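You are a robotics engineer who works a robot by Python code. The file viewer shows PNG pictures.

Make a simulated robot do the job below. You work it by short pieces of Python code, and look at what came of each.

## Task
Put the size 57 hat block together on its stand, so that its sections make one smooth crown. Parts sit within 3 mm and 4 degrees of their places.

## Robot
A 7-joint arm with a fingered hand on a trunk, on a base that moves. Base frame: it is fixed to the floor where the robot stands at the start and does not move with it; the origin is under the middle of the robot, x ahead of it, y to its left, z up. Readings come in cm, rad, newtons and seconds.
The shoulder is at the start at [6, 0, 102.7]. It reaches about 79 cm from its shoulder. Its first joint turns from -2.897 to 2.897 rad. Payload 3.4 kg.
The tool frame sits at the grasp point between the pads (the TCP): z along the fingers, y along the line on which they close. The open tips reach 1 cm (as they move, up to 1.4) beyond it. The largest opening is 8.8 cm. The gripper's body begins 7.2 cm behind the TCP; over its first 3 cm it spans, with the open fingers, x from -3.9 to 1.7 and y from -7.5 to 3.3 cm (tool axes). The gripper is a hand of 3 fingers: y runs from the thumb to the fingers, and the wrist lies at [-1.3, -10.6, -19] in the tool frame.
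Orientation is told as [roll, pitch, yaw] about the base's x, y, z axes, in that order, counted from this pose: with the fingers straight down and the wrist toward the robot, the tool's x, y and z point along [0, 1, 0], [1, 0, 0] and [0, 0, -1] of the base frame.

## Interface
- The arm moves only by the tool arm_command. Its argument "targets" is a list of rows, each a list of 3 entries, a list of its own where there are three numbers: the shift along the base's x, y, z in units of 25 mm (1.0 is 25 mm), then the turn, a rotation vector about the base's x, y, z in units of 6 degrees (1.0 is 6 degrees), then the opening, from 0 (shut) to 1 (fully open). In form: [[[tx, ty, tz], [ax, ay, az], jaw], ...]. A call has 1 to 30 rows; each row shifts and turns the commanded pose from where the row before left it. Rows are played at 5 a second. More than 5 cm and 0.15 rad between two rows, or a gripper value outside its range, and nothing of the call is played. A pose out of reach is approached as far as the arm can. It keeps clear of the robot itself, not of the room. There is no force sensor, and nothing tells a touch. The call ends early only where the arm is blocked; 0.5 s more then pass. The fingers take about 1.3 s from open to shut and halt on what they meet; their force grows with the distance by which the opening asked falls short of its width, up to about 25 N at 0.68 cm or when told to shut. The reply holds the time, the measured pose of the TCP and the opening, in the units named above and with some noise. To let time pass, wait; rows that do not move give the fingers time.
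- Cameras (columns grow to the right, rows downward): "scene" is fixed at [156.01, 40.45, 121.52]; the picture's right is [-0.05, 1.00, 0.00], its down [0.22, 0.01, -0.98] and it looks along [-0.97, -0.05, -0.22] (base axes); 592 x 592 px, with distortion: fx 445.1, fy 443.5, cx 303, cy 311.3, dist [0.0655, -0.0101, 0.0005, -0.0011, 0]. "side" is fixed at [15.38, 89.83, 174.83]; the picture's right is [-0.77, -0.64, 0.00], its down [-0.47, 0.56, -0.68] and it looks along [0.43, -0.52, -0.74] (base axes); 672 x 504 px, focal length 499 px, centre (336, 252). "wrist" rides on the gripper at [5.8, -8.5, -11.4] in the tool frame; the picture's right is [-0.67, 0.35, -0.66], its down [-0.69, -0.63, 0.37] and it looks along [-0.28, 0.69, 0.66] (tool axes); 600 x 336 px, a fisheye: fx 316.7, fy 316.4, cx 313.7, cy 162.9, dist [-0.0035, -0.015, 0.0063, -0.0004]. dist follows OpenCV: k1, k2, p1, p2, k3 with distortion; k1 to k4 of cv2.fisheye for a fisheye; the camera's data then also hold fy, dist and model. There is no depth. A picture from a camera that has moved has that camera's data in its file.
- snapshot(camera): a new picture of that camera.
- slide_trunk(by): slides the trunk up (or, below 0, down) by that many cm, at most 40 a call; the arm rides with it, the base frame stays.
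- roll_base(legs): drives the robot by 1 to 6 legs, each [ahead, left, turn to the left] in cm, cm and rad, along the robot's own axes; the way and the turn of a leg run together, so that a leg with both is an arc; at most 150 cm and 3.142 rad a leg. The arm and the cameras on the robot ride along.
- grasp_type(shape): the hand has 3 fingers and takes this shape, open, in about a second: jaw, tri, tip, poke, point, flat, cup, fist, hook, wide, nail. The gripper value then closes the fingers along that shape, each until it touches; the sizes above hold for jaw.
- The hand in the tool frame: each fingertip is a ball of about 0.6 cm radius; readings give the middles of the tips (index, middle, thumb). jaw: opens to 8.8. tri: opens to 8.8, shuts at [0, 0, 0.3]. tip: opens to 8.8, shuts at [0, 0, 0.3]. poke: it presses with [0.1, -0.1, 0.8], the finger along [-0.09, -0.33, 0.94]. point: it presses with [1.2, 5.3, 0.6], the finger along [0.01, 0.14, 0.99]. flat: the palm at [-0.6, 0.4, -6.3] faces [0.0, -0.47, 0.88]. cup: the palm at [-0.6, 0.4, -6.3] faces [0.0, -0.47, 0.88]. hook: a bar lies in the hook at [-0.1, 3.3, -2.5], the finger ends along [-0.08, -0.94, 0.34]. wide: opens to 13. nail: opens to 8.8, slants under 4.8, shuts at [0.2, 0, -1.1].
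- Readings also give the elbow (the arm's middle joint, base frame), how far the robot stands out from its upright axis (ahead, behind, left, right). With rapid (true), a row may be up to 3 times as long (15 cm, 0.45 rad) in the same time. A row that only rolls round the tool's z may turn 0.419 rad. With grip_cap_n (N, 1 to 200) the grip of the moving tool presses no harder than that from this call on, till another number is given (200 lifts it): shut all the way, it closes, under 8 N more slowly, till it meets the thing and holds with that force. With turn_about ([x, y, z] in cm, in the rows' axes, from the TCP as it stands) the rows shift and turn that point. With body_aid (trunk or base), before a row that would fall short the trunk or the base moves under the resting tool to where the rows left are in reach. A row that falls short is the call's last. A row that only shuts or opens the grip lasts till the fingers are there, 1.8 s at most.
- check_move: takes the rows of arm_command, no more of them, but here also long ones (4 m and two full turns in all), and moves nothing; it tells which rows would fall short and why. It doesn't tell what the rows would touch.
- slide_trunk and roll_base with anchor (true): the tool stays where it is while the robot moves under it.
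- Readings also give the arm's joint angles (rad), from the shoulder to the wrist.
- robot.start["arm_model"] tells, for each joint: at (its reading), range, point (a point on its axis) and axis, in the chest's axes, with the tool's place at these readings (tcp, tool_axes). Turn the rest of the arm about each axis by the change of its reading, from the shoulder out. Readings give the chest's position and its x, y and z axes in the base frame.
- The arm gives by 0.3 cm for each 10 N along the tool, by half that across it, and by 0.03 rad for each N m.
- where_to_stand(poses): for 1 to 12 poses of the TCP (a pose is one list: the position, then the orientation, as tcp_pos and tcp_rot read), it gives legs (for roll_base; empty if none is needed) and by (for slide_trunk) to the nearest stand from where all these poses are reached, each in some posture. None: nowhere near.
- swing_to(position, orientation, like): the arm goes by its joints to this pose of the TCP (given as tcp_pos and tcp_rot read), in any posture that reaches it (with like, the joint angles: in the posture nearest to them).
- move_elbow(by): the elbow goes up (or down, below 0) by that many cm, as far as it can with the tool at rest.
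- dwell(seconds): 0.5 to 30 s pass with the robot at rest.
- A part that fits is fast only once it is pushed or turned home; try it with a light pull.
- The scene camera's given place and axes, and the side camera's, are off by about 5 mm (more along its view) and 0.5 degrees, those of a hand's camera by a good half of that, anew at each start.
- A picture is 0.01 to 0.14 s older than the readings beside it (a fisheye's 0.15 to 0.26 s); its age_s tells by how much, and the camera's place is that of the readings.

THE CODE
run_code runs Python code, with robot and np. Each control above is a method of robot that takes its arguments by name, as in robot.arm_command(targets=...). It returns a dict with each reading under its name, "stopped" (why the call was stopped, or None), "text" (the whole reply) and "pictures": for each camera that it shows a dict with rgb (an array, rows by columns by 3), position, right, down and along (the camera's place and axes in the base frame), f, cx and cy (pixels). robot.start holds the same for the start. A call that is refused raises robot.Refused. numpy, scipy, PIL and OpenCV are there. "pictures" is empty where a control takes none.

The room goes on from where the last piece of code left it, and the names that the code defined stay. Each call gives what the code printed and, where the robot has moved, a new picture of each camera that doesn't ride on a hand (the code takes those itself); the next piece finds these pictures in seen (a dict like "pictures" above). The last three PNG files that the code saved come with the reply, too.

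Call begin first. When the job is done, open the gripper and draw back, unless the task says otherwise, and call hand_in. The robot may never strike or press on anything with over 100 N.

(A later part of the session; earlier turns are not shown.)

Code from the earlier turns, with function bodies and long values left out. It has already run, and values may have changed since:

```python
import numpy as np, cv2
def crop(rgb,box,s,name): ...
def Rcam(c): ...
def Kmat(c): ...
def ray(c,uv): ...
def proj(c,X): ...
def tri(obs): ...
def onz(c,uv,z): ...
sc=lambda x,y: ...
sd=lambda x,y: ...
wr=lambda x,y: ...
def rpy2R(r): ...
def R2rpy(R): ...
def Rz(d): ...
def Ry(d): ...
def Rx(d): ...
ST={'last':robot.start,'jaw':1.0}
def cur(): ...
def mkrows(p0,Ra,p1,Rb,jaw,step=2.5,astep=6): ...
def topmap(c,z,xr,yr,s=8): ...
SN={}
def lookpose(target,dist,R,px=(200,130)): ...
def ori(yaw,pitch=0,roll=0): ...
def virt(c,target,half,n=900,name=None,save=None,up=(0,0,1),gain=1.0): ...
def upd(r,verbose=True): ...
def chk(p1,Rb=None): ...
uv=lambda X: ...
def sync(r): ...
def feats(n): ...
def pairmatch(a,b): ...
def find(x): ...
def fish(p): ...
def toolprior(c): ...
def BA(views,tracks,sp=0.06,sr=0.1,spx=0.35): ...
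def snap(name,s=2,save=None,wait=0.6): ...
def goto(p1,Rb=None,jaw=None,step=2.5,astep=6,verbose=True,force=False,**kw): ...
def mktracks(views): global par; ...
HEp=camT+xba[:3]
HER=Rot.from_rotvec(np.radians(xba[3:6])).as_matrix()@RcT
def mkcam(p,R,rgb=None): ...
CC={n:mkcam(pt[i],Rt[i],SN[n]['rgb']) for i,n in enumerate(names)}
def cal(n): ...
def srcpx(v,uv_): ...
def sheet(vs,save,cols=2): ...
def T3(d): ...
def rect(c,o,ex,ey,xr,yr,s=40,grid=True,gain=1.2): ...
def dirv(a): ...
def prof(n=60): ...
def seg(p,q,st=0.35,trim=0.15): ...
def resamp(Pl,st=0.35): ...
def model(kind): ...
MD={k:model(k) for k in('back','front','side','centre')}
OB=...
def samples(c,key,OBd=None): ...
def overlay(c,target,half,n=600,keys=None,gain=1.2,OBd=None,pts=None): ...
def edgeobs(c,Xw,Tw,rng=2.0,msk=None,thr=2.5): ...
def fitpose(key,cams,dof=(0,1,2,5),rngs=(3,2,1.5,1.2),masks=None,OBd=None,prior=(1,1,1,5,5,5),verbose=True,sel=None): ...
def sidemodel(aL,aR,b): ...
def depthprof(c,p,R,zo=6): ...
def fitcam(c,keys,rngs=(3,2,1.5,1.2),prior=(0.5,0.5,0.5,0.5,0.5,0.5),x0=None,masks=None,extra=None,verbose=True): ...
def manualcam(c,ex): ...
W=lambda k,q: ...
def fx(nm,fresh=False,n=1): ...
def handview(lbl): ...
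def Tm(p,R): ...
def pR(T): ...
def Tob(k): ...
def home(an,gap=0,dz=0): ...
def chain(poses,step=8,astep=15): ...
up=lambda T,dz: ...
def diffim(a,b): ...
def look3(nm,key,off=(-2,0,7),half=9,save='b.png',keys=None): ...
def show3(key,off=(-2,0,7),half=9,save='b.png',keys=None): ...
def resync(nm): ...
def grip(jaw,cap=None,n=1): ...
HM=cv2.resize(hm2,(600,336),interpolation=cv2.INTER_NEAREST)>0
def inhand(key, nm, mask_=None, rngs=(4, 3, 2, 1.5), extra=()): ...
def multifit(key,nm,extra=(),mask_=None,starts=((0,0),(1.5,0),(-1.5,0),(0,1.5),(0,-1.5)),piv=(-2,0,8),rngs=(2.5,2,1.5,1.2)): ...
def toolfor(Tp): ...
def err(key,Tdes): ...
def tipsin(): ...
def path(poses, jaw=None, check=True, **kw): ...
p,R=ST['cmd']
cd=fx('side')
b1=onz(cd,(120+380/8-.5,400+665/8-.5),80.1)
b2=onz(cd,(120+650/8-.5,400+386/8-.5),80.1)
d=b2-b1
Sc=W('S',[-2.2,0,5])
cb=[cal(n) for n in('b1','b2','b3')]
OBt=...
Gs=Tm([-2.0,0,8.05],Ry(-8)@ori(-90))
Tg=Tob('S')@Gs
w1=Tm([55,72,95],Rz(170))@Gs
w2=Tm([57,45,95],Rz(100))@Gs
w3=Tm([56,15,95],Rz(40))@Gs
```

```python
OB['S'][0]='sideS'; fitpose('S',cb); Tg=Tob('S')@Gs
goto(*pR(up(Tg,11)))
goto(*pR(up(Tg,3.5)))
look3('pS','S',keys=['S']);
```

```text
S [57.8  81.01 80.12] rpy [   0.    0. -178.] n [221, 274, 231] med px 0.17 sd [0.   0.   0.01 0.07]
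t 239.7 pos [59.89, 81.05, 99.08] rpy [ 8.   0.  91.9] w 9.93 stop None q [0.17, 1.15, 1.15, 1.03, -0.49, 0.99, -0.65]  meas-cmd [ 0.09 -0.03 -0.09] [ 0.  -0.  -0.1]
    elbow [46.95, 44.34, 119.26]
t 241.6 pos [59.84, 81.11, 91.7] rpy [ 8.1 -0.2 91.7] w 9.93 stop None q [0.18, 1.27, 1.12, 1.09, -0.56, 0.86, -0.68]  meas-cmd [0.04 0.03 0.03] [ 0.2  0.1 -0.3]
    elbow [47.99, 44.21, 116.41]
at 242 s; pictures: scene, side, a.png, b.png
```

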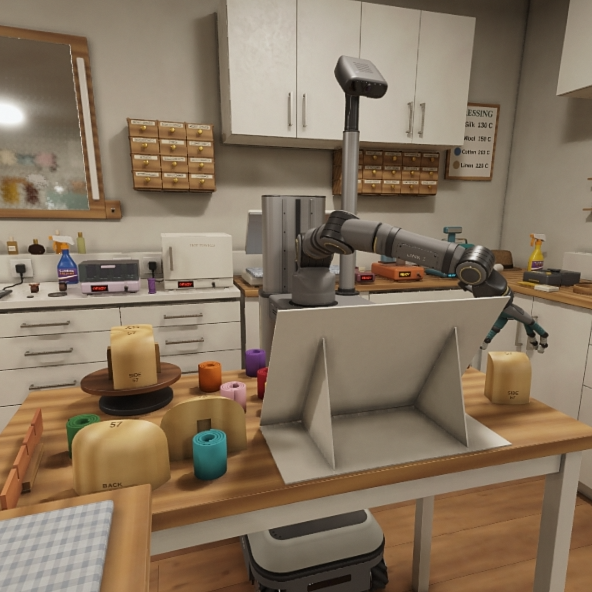

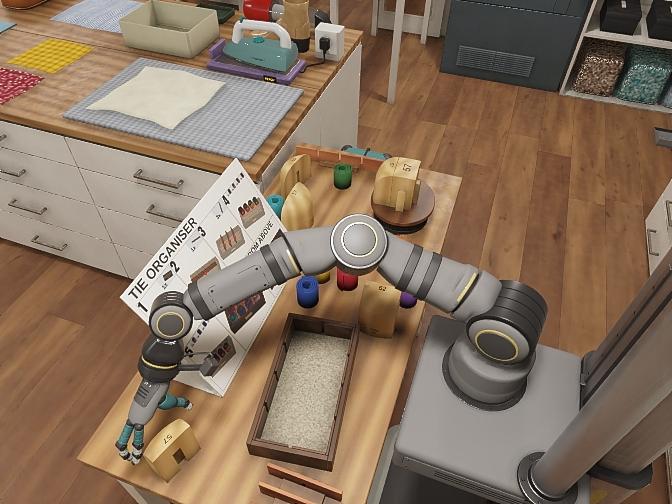

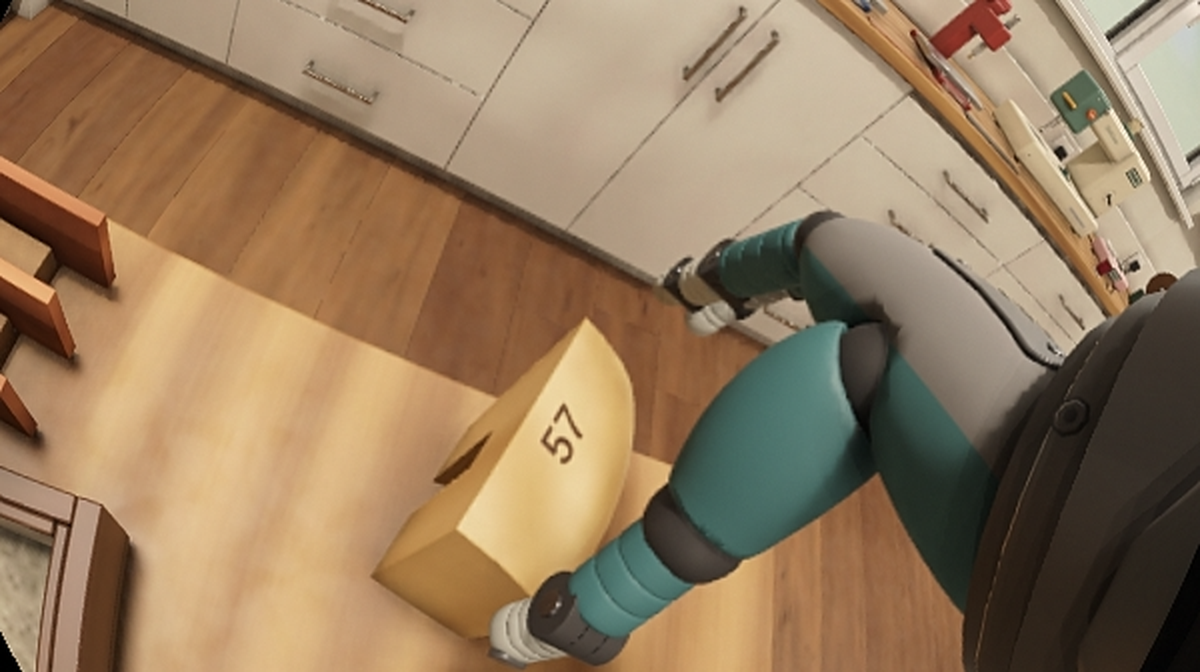

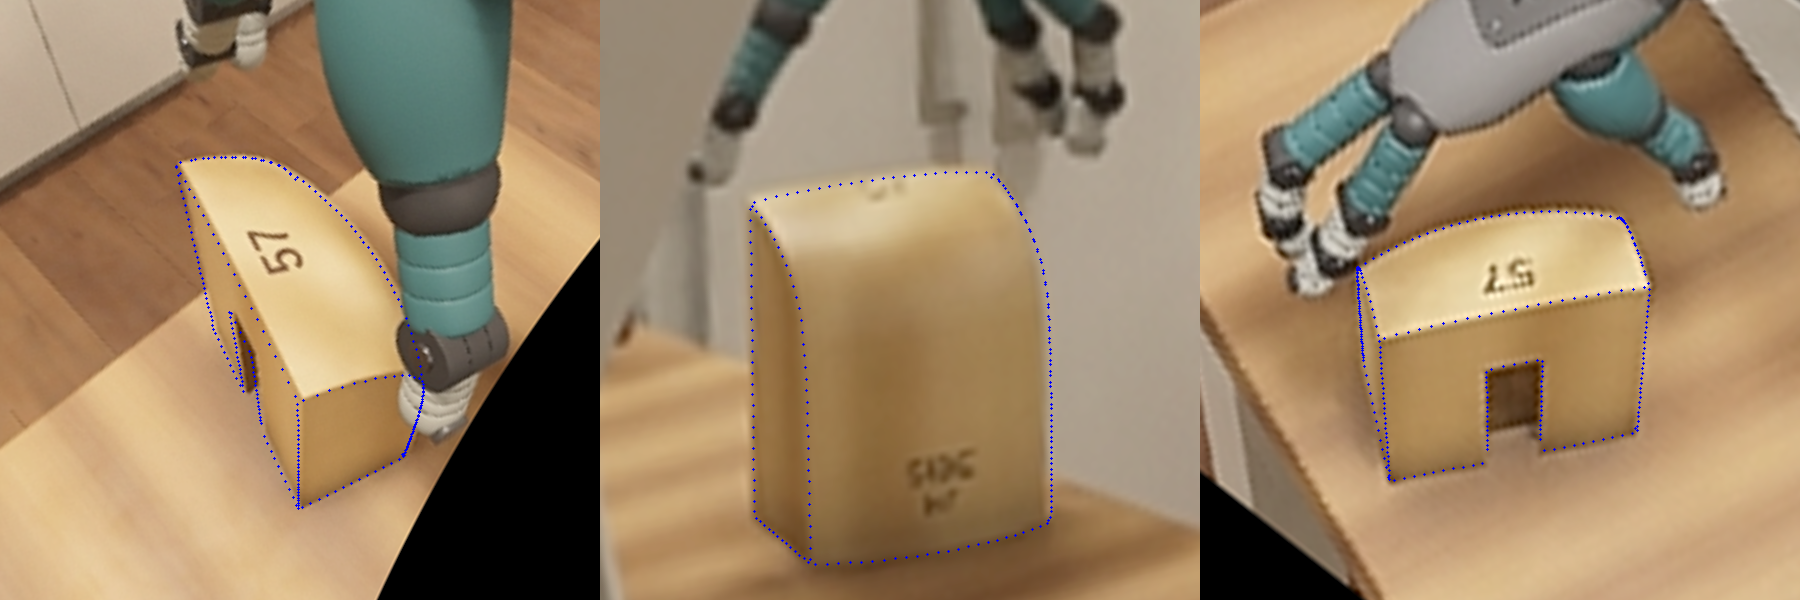

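```python
goto(*pR(Tg),step=1)
grip(0,14,2)
snap('gS',wait=0.5)
path([(ST['cmd'][0]+[0,0,1.2],ST['cmd'][1],3)])
snap('lS',wait=0.5); snap('lS2',wait=3); snap('lS3',2,'a.png',wait=3); ST['cams']=[cal('lS3'),fx('scene',True),fx('side',True)]
ST['Gh']=np.linalg.inv(Tm(*cal('gS')['tool']))@Tob('S')
for n in('gS','lS','lS2','lS3'):
    multifit('S',n,rngs=(4,3,2,1.5)); 
tipsin(); show3('S',keys=['S'])
```

```text
t 243.4 pos [59.71, 81.16, 88.09] rpy [ 8.1 -0.2 91.7] w 9.93 stop None q [0.18, 1.33, 1.08, 1.09, -0.57, 0.8, -0.72]  meas-cmd [-0.09  0.08 -0.08] [ 0.2  0.1 -0.3]
    elbow [48.74, 44.36, 114.58]
t 244.8 pos [59.71, 81.18, 88.09] rpy [ 8.1 -0.2 91.7] w 8.87 stop None q [0.18, 1.33, 1.08, 1.09, -0.57, 0.8, -0.72]  meas-cmd [-0.09  0.1  -0.08] [ 0.2  0.1 -0.3]
   tips [[0.55, 4.69, 0.33], [-0.99, 4.04, 0.26], [0.02, -5.84, -0.32]]
t 246.5 pos [59.65, 81.14, 89.35] rpy [ 8.1 -0.3 91.7] w 7.46 stop None q [0.18, 1.31, 1.09, 1.09, -0.56, 0.82, -0.7]  meas-cmd [-0.15  0.06 -0.02] [ 0.3  0.1 -0.3]
   costs [np.float64(0.82), np.float64(0.87), np.float64(1.02), np.float64(1.03), np.float64(1.14)]
S [57.83 80.25 80.58] [  -0.6    0.4 -177. ] | change: bottom [0.   0.76 0.46] grip pt [0.05 0.81 0.47] rot [-0.6  0.3  1. ]
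   costs [np.float64(0.69), np.float64(0.7), np.float64(0.72), np.float64(0.72), np.float64(0.72)]
S [57.75 80.4  81.49] [  -0.6    0.7 -177.2] | change: bottom [-0.04 -0.03 -0.18] grip pt [ 0.02 -0.03 -0.17] rot [ 0.1  0.4 -0.2]
   costs [np.float64(0.58), np.float64(0.59), np.float64(0.6), np.float64(0.6), np.float64(0.6)]
S [57.73 80.4  81.24] [-3.000e-01  1.000e-01 -1.771e+02] | change: bottom [ 0.03 -0.01 -0.26] grip pt [-0.05 -0.05 -0.28] rot [ 0.3 -0.6  0. ]
   costs [np.float64(0.63), np.float64(0.64), np.float64(0.64), np.float64(0.64), np.float64(0.65)]
S [57.77 80.37 81.2 ] [  -0.2    0.4 -176.9] | change: bottom [-0.04  0.04 -0.03] grip pt [-0.01  0.02 -0.03] rot [0.1 0.2 0.2]
   tips in piece [[-1.58, -5.01, 7.67], [-2.97, -4.43, 7.48], [-1.88, 4.59, 8.03]]
at 253 s; pictures: scene, side, a.png, b.png
```

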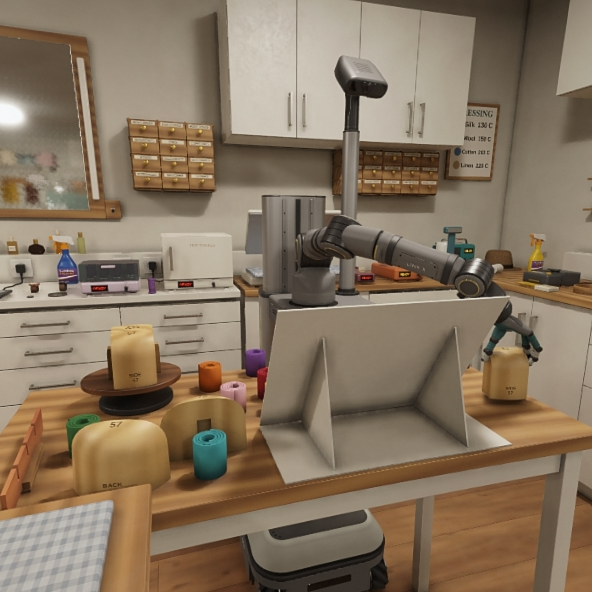

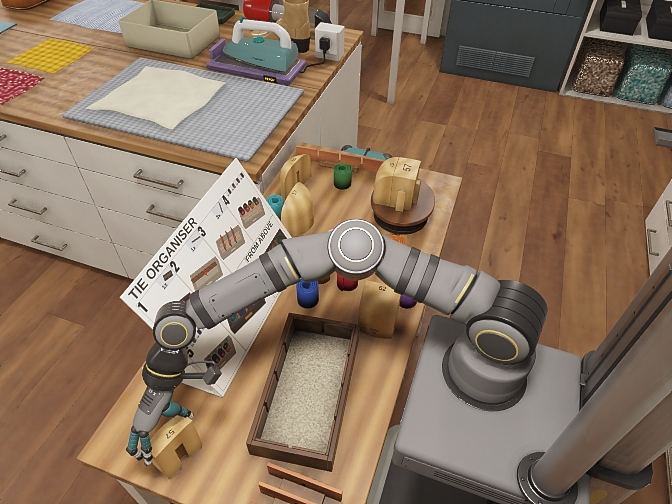

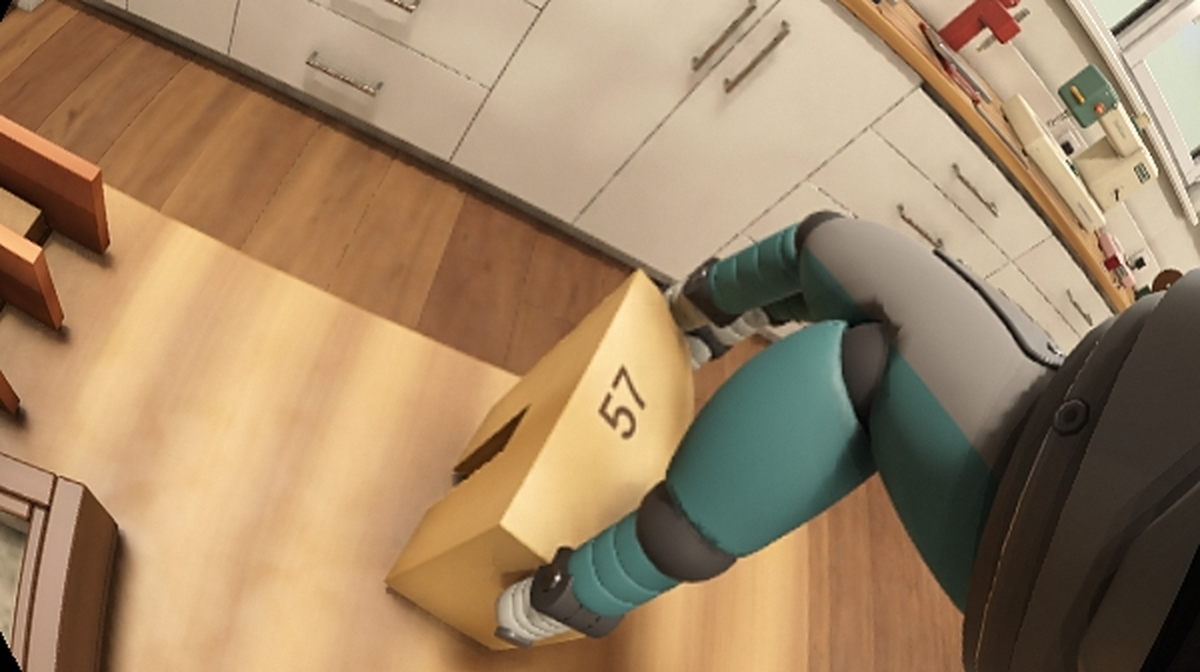

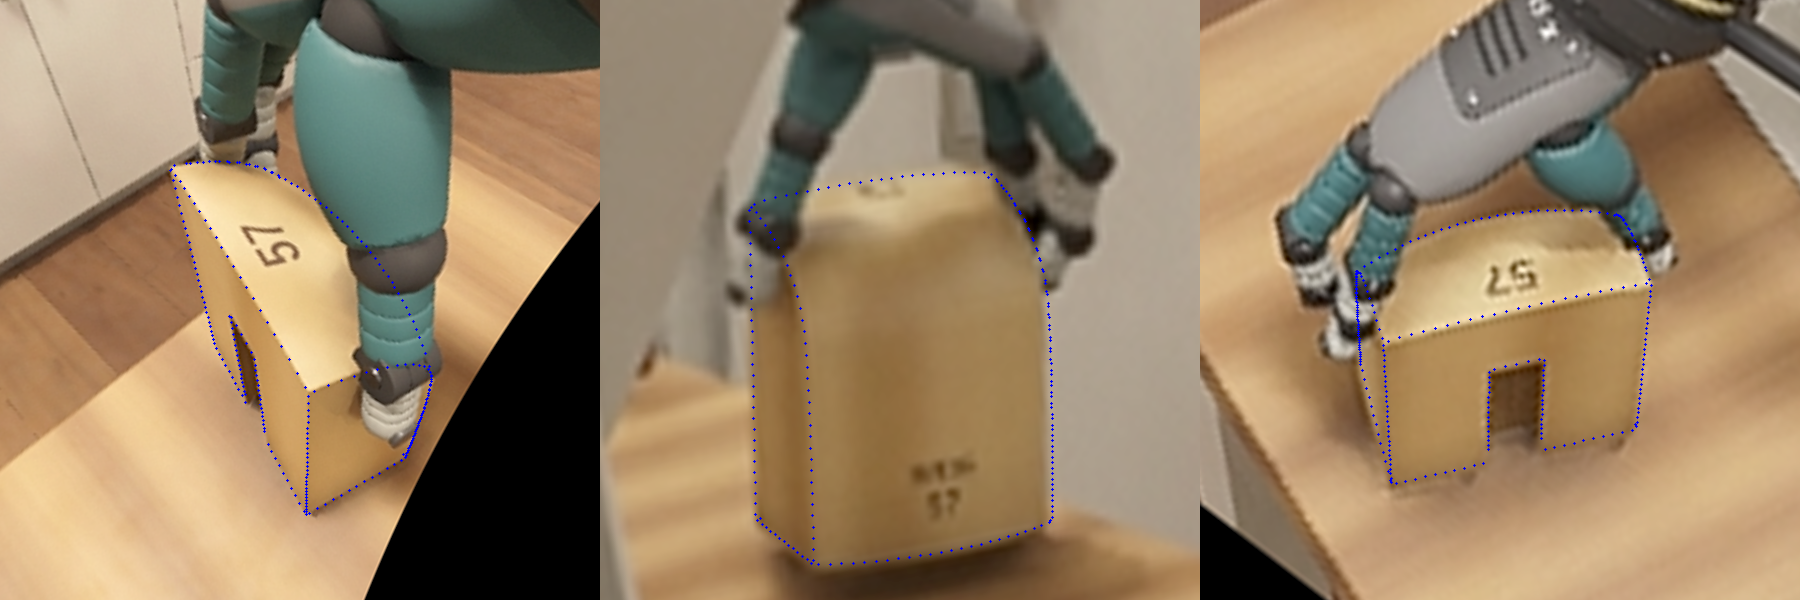

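```python
resync('lS3')
p,R=ST['cmd']
path([(p+[0,0,2],R,2),(p+[0,0,0.3],R,2),(p+[0,0,2],R,2),(p+[0,0,0.3],R,2)])
snap('lS4',wait=2); multifit('S','lS4',starts=((0,0),)); tipsin()
```

```text
t 255.1 pos [59.76, 81.06, 89.58] rpy [ 8.1 -0.3 91.7] w 8.33 stop None q [0.18, 1.3, 1.08, 1.09, -0.54, 0.82, -0.71]  meas-cmd [ 0.08 -0.02  0.05] [ 0.1 -0.1 -0.1]
   costs [np.float64(0.57)]
S [57.86 80.33 81.6 ] [  -0.2    0.5 -177. ] | change: bottom [-0.01  0.01  0.  ] grip pt [0.   0.01 0.01] rot [ 0.   0.1 -0.1]
   tips in piece [[-1.56, -4.9, 7.65], [-2.97, -4.44, 7.47], [-1.89, 4.58, 8.02]]
at 257 s; pictures: scene, side
```

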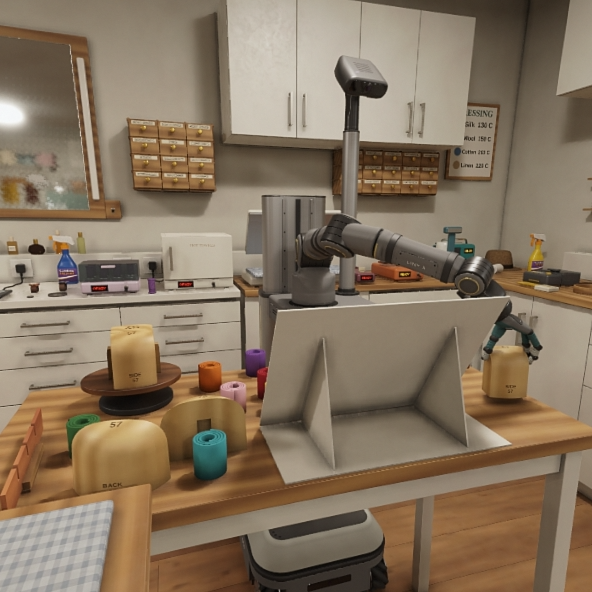

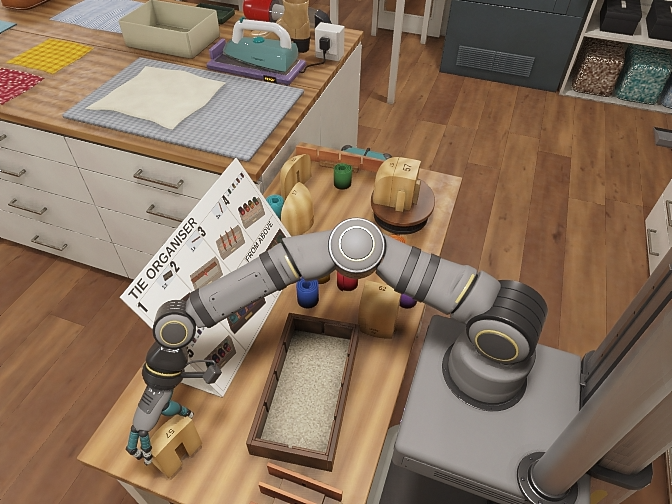

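```python
ws=[Tm([57,80,88],Rz(182)),Tm([55,77,95.5],Rz(180)),Tm([54,66,95.5],Rz(160)),Tm([60,46,95.5],Rz(100)),Tm([58,20,95.5],Rz(48)),home(180,4,8.8)@Tm([0,9,0],np.eye(3)),home(180,3.5,7.8)]
print(chain([toolfor(w_) for w_ in ws]+[toolfor(home(180,0,7.4)),toolfor(home(180))],step=10,astep=15))
path([(*toolfor(ws[0]),5),(*toolfor(ws[1]),5),(*toolfor(ws[2]),6),(*toolfor(ws[3]),13)])
snap('tS',2,'a.png'); multifit('S','tS',starts=((0,0),)); tipsin()
```

```text
([1, 2, 4, 8, 12, 14, 15, 16, 17], 'every row is in reach')
t 263.5 pos [60.97, 43.95, 103.51] rpy [ 8.7 -0.1  8.6] w 7.51 stop None q [2.28, 0.33, 2.09, 2.29, -0.32, 0.38, 0.24]  meas-cmd [-0.02 -0.19 -0.  ] [ 0.1 -0.1 -0.1]
   costs [np.float64(0.48)]
S [59.96 45.93 95.5 ] [ -0.2  -0.5 100.1] | change: bottom [ 0.08 -0.01 -0.02] grip pt [ 0.03 -0.01 -0.03] rot [-0.  -0.4  0.1]
   tips in piece [[-1.54, -4.94, 7.74], [-3.01, -4.42, 7.51], [-1.89, 4.47, 8.0]]
at 264 s; pictures: scene, side, a.png
```

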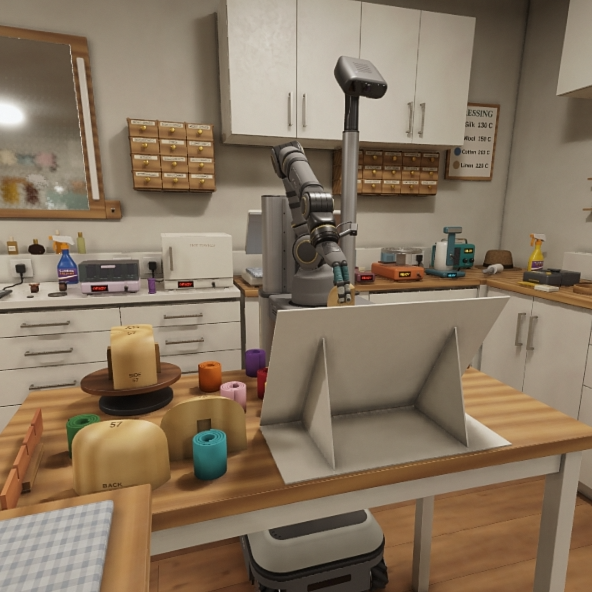

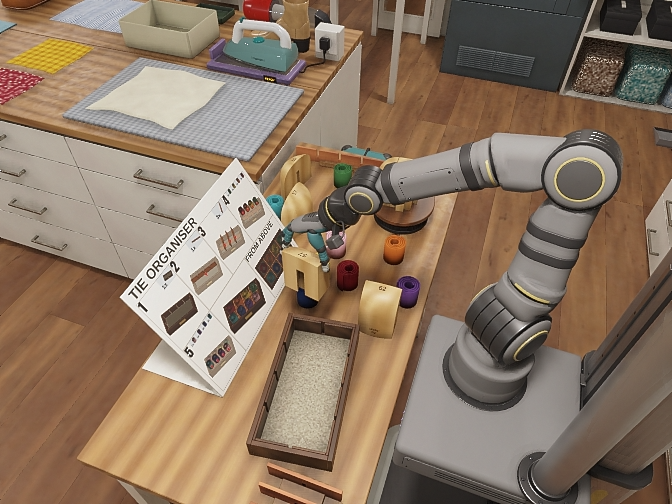

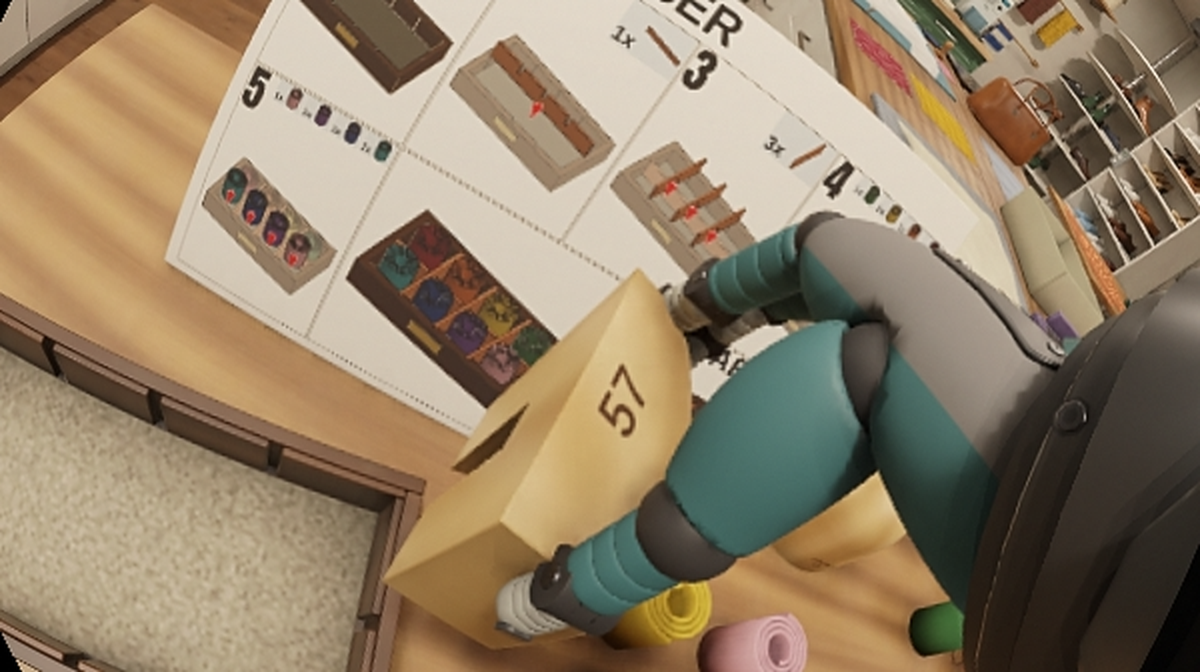

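```python
path([(*toolfor(ws[4]),13),(*toolfor(ws[5]),8)])
path([(*toolfor(ws[6]),7)])
cs=look3('hS','S'); multifit('S','hS',cs[1:],starts=((0,0),(1.5,0))); show3('S',off=(0,0,3),half=10,keys=['S','C','A']); err('S',home(180)); tipsin()
```

```text
t 269.5 pos [54.83, 3.72, 103.3] rpy [  8.5   0.3 -67.4] w 7.46 stop None q [2.4, 0.4, 1.4, 2.02, -1.04, 0.59, 1.19]  meas-cmd [ 0.11 -0.19  0.19] [ 0.3 -0.1  0.1]
t 271.4 pos [58.92, -4.23, 102.19] rpy [  8.4   0.3 -67.4] w 7.46 stop None q [2.02, 0.71, 1.11, 1.62, -1.18, 0.72, 1.09]  meas-cmd [ 0.1  -0.12  0.08] [0.3 0.  0.1]
   costs [np.float64(0.8), np.float64(0.8)]
S [60.21 -2.9  94.02] [ 0.9  1.9 24. ] | change: bottom [-0.34 -0.   -0.16] grip pt [-0.06 -0.11 -0.1 ] rot [ 0.8  2.  -0.1]
   rel to target: bottom [-3.77 -0.09  7.75] rot [0.9 1.9 0.1]
   tips in piece [[-1.52, -4.75, 7.86], [-2.98, -4.3, 7.59], [-1.83, 4.58, 8.04]]
at 272 s; pictures: scene, side, a.png, b.png
```

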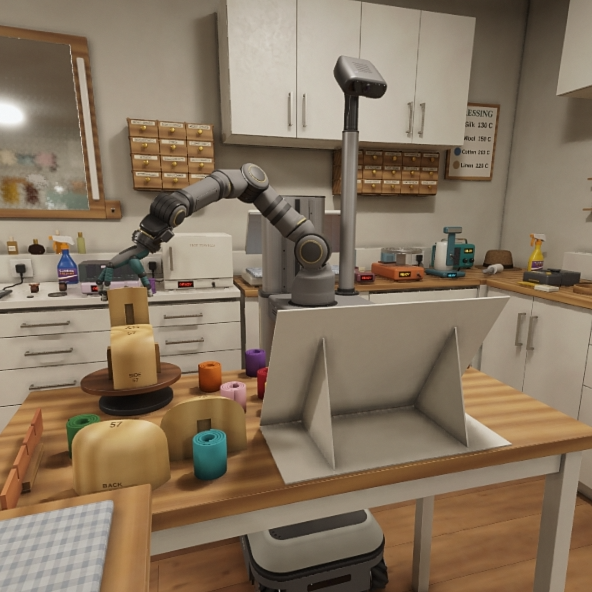

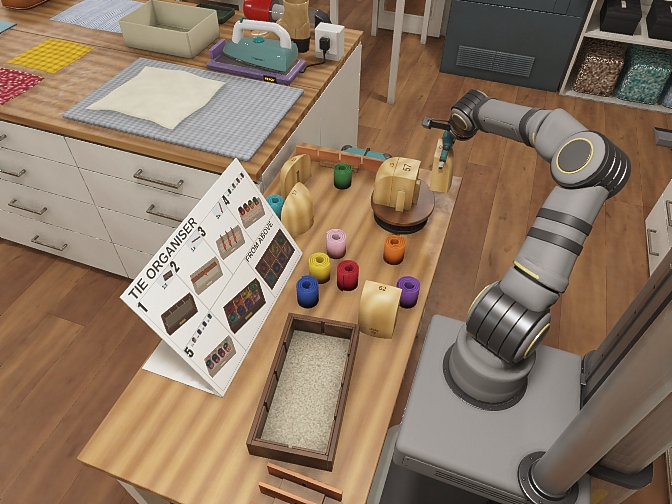

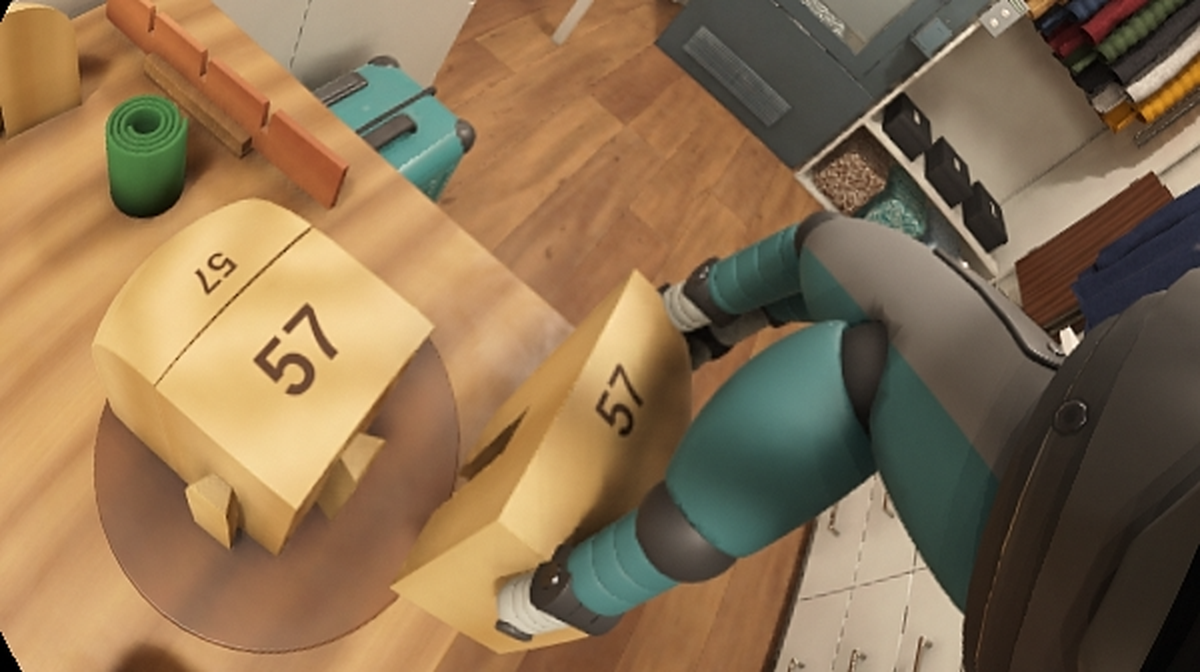

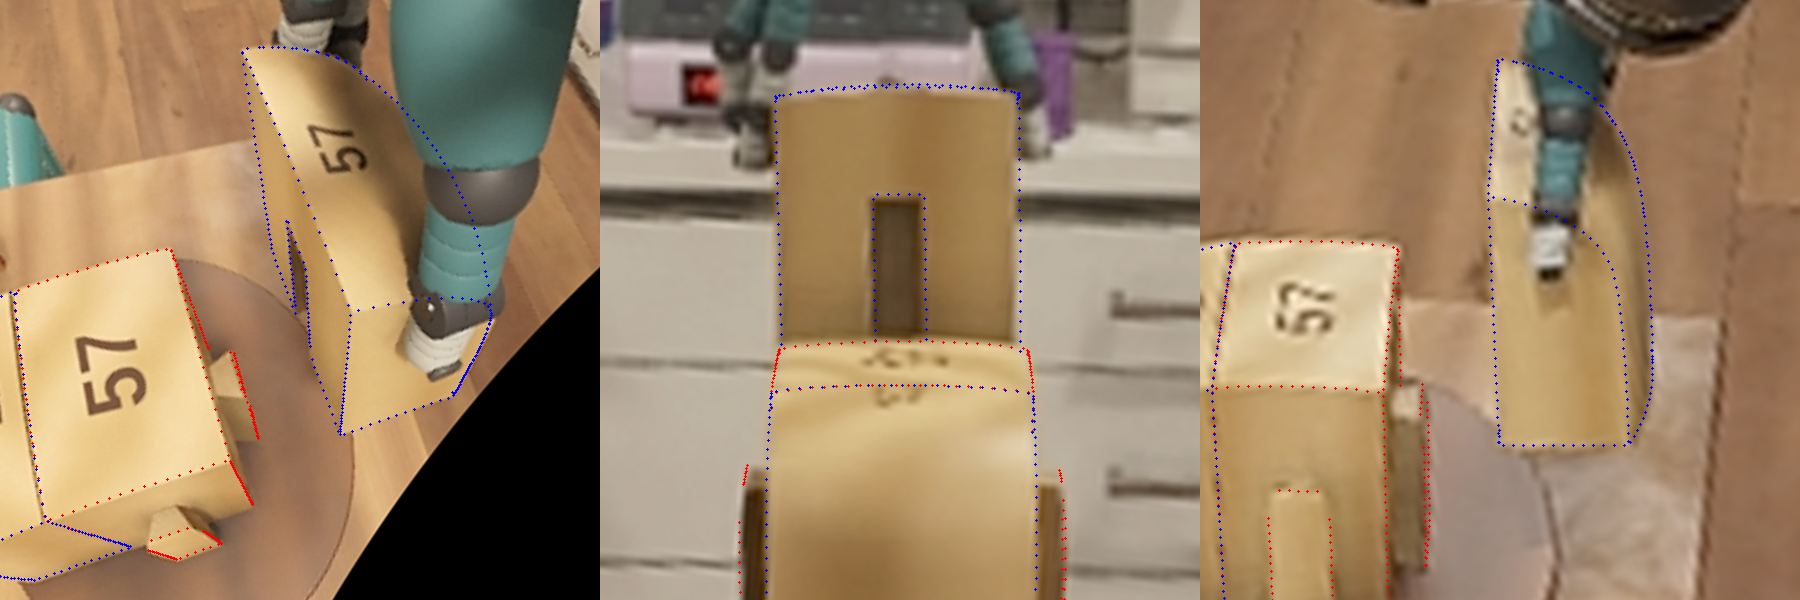

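```python
def refcam(nm,keys='C',mask_=None):
    c=fitcam(cal(nm),keys,rngs=(2.5,2,1.5),prior=(0.08,0.08,0.08,0.1,0.1,0.1),masks=HM if mask_ is None else mask_)
    R=(Rcam(c).T@HER); c['tool']=(c['position']-R@HEp,R); CC[nm]=c; return c
refcam('hS'); multifit('S','hS',cs[1:],starts=((0,0),)); err('S',home(180))
resync('hS')
path([(*toolfor(home(180,0.45,7.3)),7)])
cs=look3('hS2','S'); OB['S'][1],OB['S'][2]=pR(Tm(*cs[0]['tool'])@ST['Gh']); cs[0]=refcam('hS2'); multifit('S','hS2',cs[1:],starts=((0,0),(1,0))); show3('S',off=(0,0,3),half=9,keys=['S','C']); err('S',home(180)); tipsin()
```

```text
[ 0.21 -0.02 -0.05 -0.07  0.45 -0.27] med px 0.135
   costs [np.float64(0.75)]
S [60.22 -2.95 93.98] [ 0.9  2.3 23.7] | change: bottom [0.   0.   0.01] grip pt [0.   0.01 0.  ] rot [-0.1 -0.  -0. ]
   rel to target: bottom [-3.78 -0.14  7.71] rot [ 1.   2.3 -0.2]
t 273.7 pos [61.57, -2.79, 101.71] rpy [ 10.5  -0.5 -67.5] w 7.5 stop None q [1.94, 0.71, 1.07, 1.62, -1.2, 0.69, 1.18]  meas-cmd [-0.05 -0.02 -0.  ] [ 0.2 -0.3  0. ]
[ 0.04 -0.05 -0.   -0.02  0.07  0.  ] med px 0.155
   costs [np.float64(0.59), np.float64(0.6)]
S [63.37 -1.4  93.57] [ 0.1 -1.2 24.2] | change: bottom [0.19 0.04 0.09] grip pt [0.05 0.03 0.05] rot [-0.1 -1.   0.4]
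   rel to target: bottom [-0.27  0.01  7.3 ] rot [ 0.1 -1.2  0.3]
   tips in piece [[-1.6, -4.8, 7.79], [-2.98, -4.41, 7.57], [-1.86, 4.54, 7.99]]
at 274 s; pictures: scene, side, a.png, b.png
```

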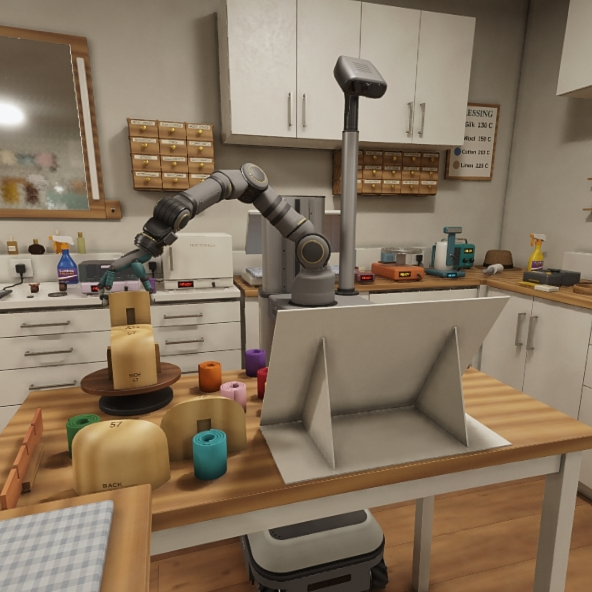

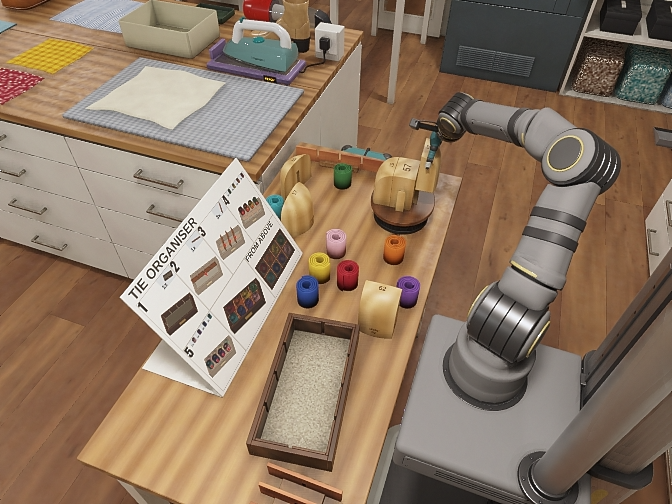

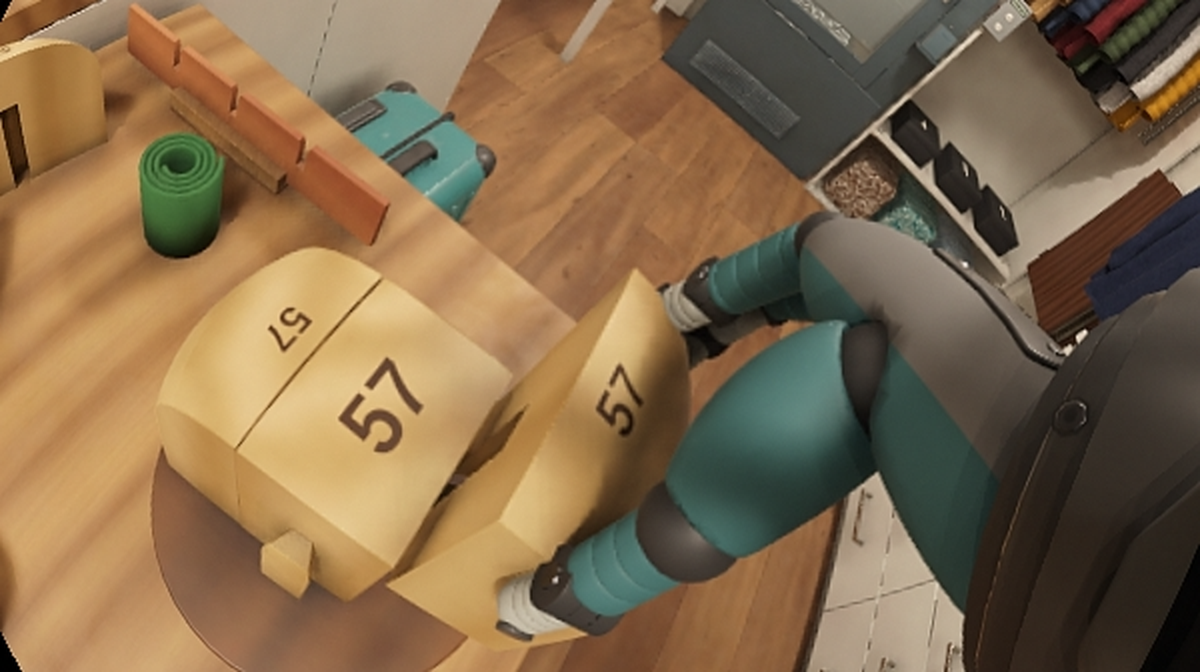

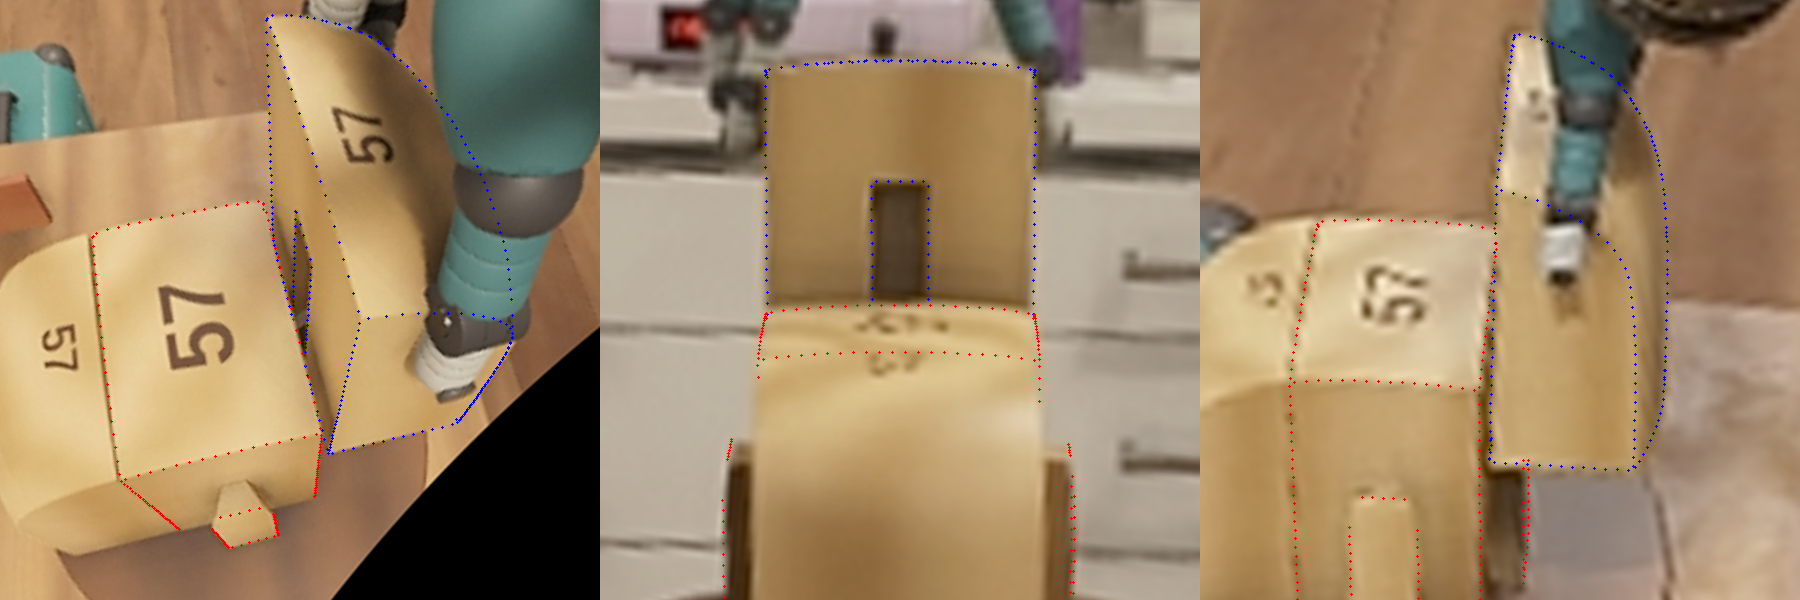

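```python
resync('hS2')
path([(*toolfor(home(180,0.03,7.2)),2),(*toolfor(home(180,0.03,4.7)),7)])
cs=look3('hS3','S'); OB['S'][1],OB['S'][2]=pR(Tm(*cs[0]['tool'])@ST['Gh']); cs[0]=refcam('hS3'); multifit('S','hS3',cs[1:],starts=((0,0),)); show3('S',off=(0,0,3),half=9,keys=['S','C']); err('S',home(180)); tipsin()
```

```text
t 276.4 pos [61.81, -2.69, 99.19] rpy [  9.2  -1.  -67.6] w 7.48 stop None q [1.89, 0.74, 1.01, 1.64, -1.3, 0.67, 1.28]  meas-cmd [-0.16 -0.04  0.13] [-0.4 -0.1  0.3]
[ 0.1  -0.06 -0.12  0.03  0.03 -0.03] med px 0.23
   costs [np.float64(0.59)]
S [63.59 -1.29 90.96] [-0.1  0.  24. ] | change: bottom [0.05 0.03 0.01] grip pt [0.04 0.01 0.01] rot [ 0.2 -0.1 -0.2]
   rel to target: bottom [-0.02  0.02  4.69] rot [-0.1  0.   0.1]
   tips in piece [[-1.62, -4.81, 7.8], [-3.0, -4.42, 7.58], [-1.84, 4.58, 7.9]]
at 277 s; pictures: scene, side, a.png, b.png
```

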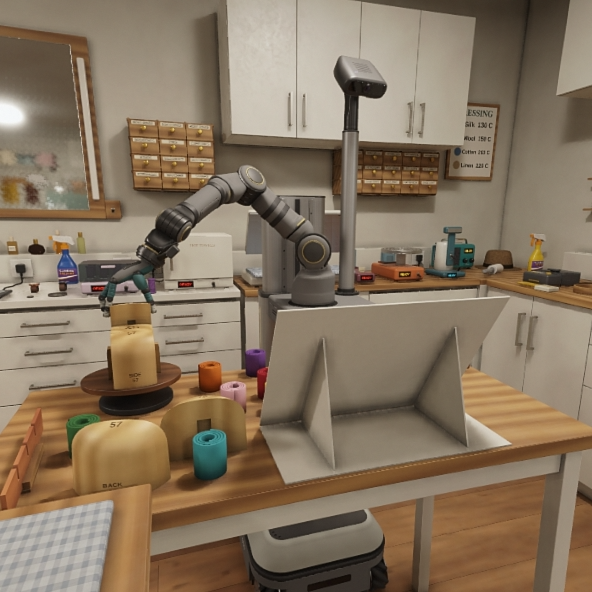

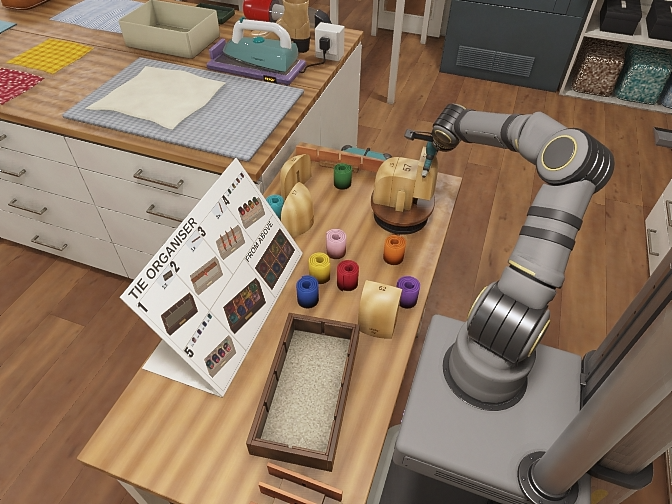

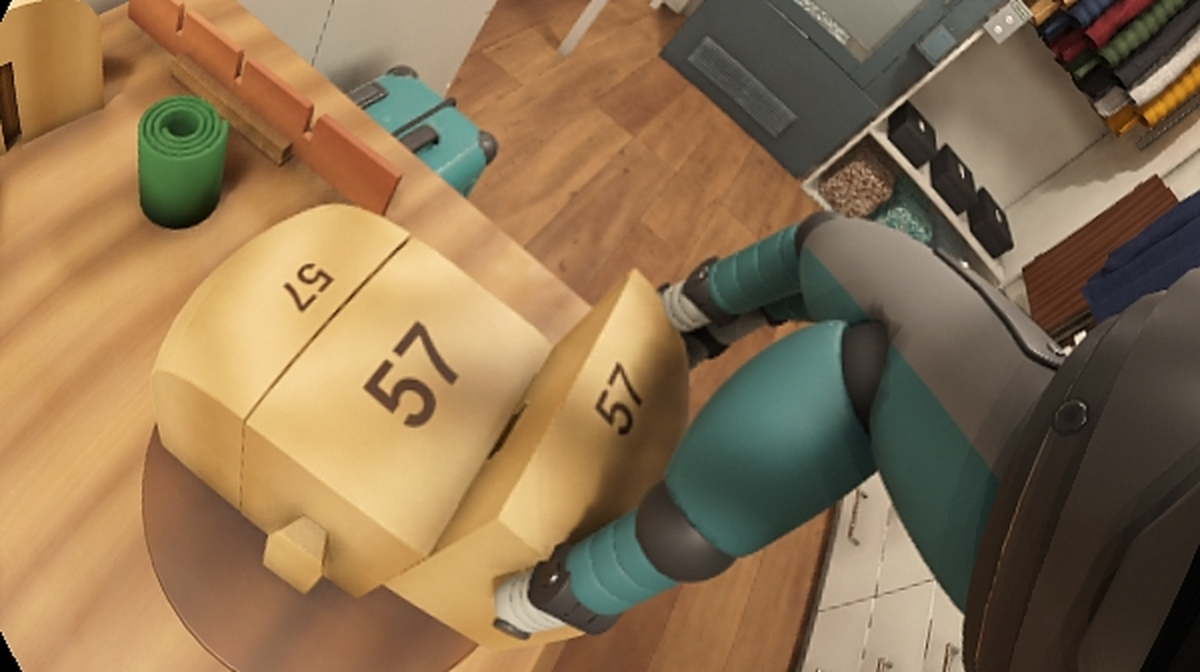

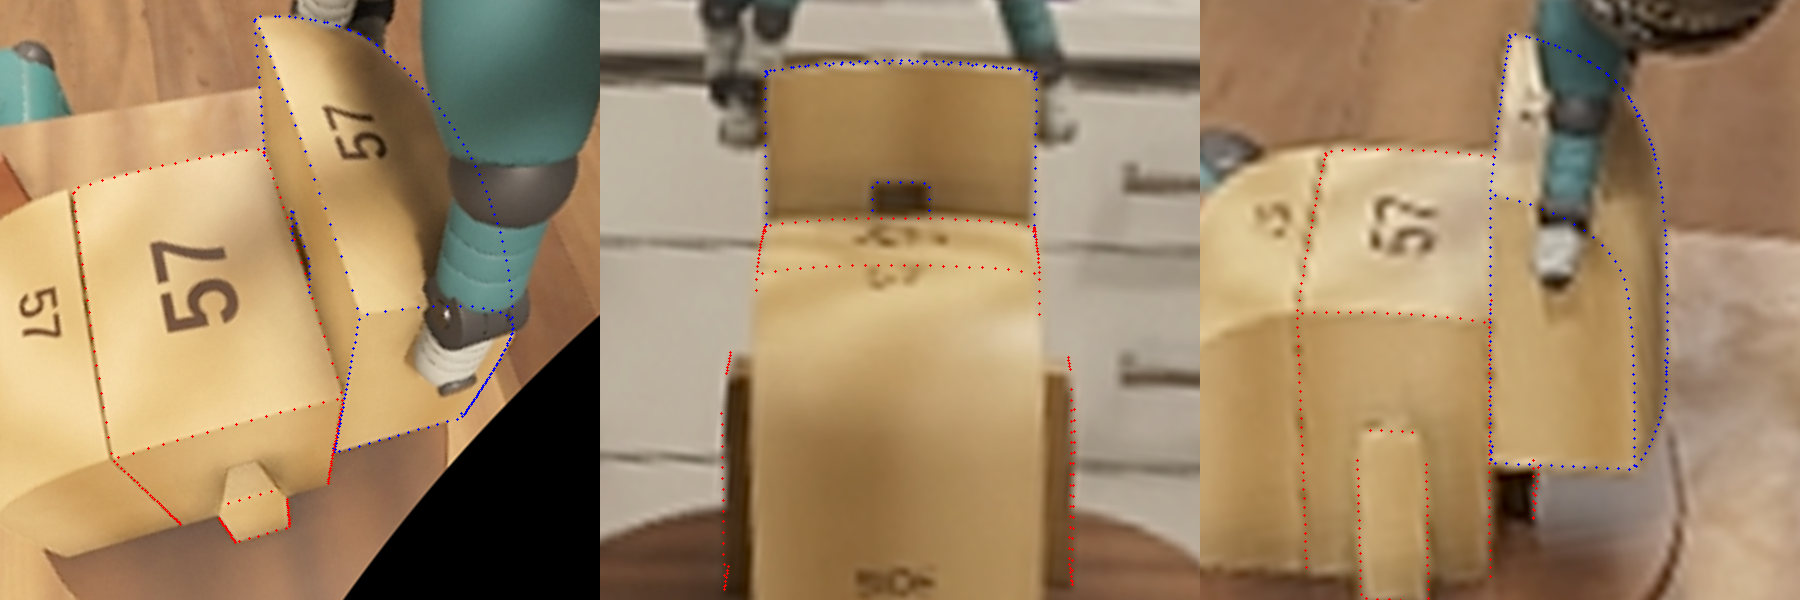

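```python
p,R=ST['cmd']
path([(p+[0,0,-3.8],R,6),(p+[0,0,-4.8],R,4)])
cs=look3('hS4','S'); OB['S'][1],OB['S'][2]=pR(home(180)); show3('S',off=(0,0,5),half=9,keys=['S','C'])
```

```text
t 279.4 pos [61.87, -2.62, 94.47] rpy [  9.2  -1.  -67.6] w 7.48 stop None q [1.83, 0.8, 0.92, 1.67, -1.46, 0.6, 1.42]  meas-cmd [-0.1   0.03  0.21] [-0.4 -0.1  0.3]
at 280 s; pictures: scene, side, a.png, b.png
```

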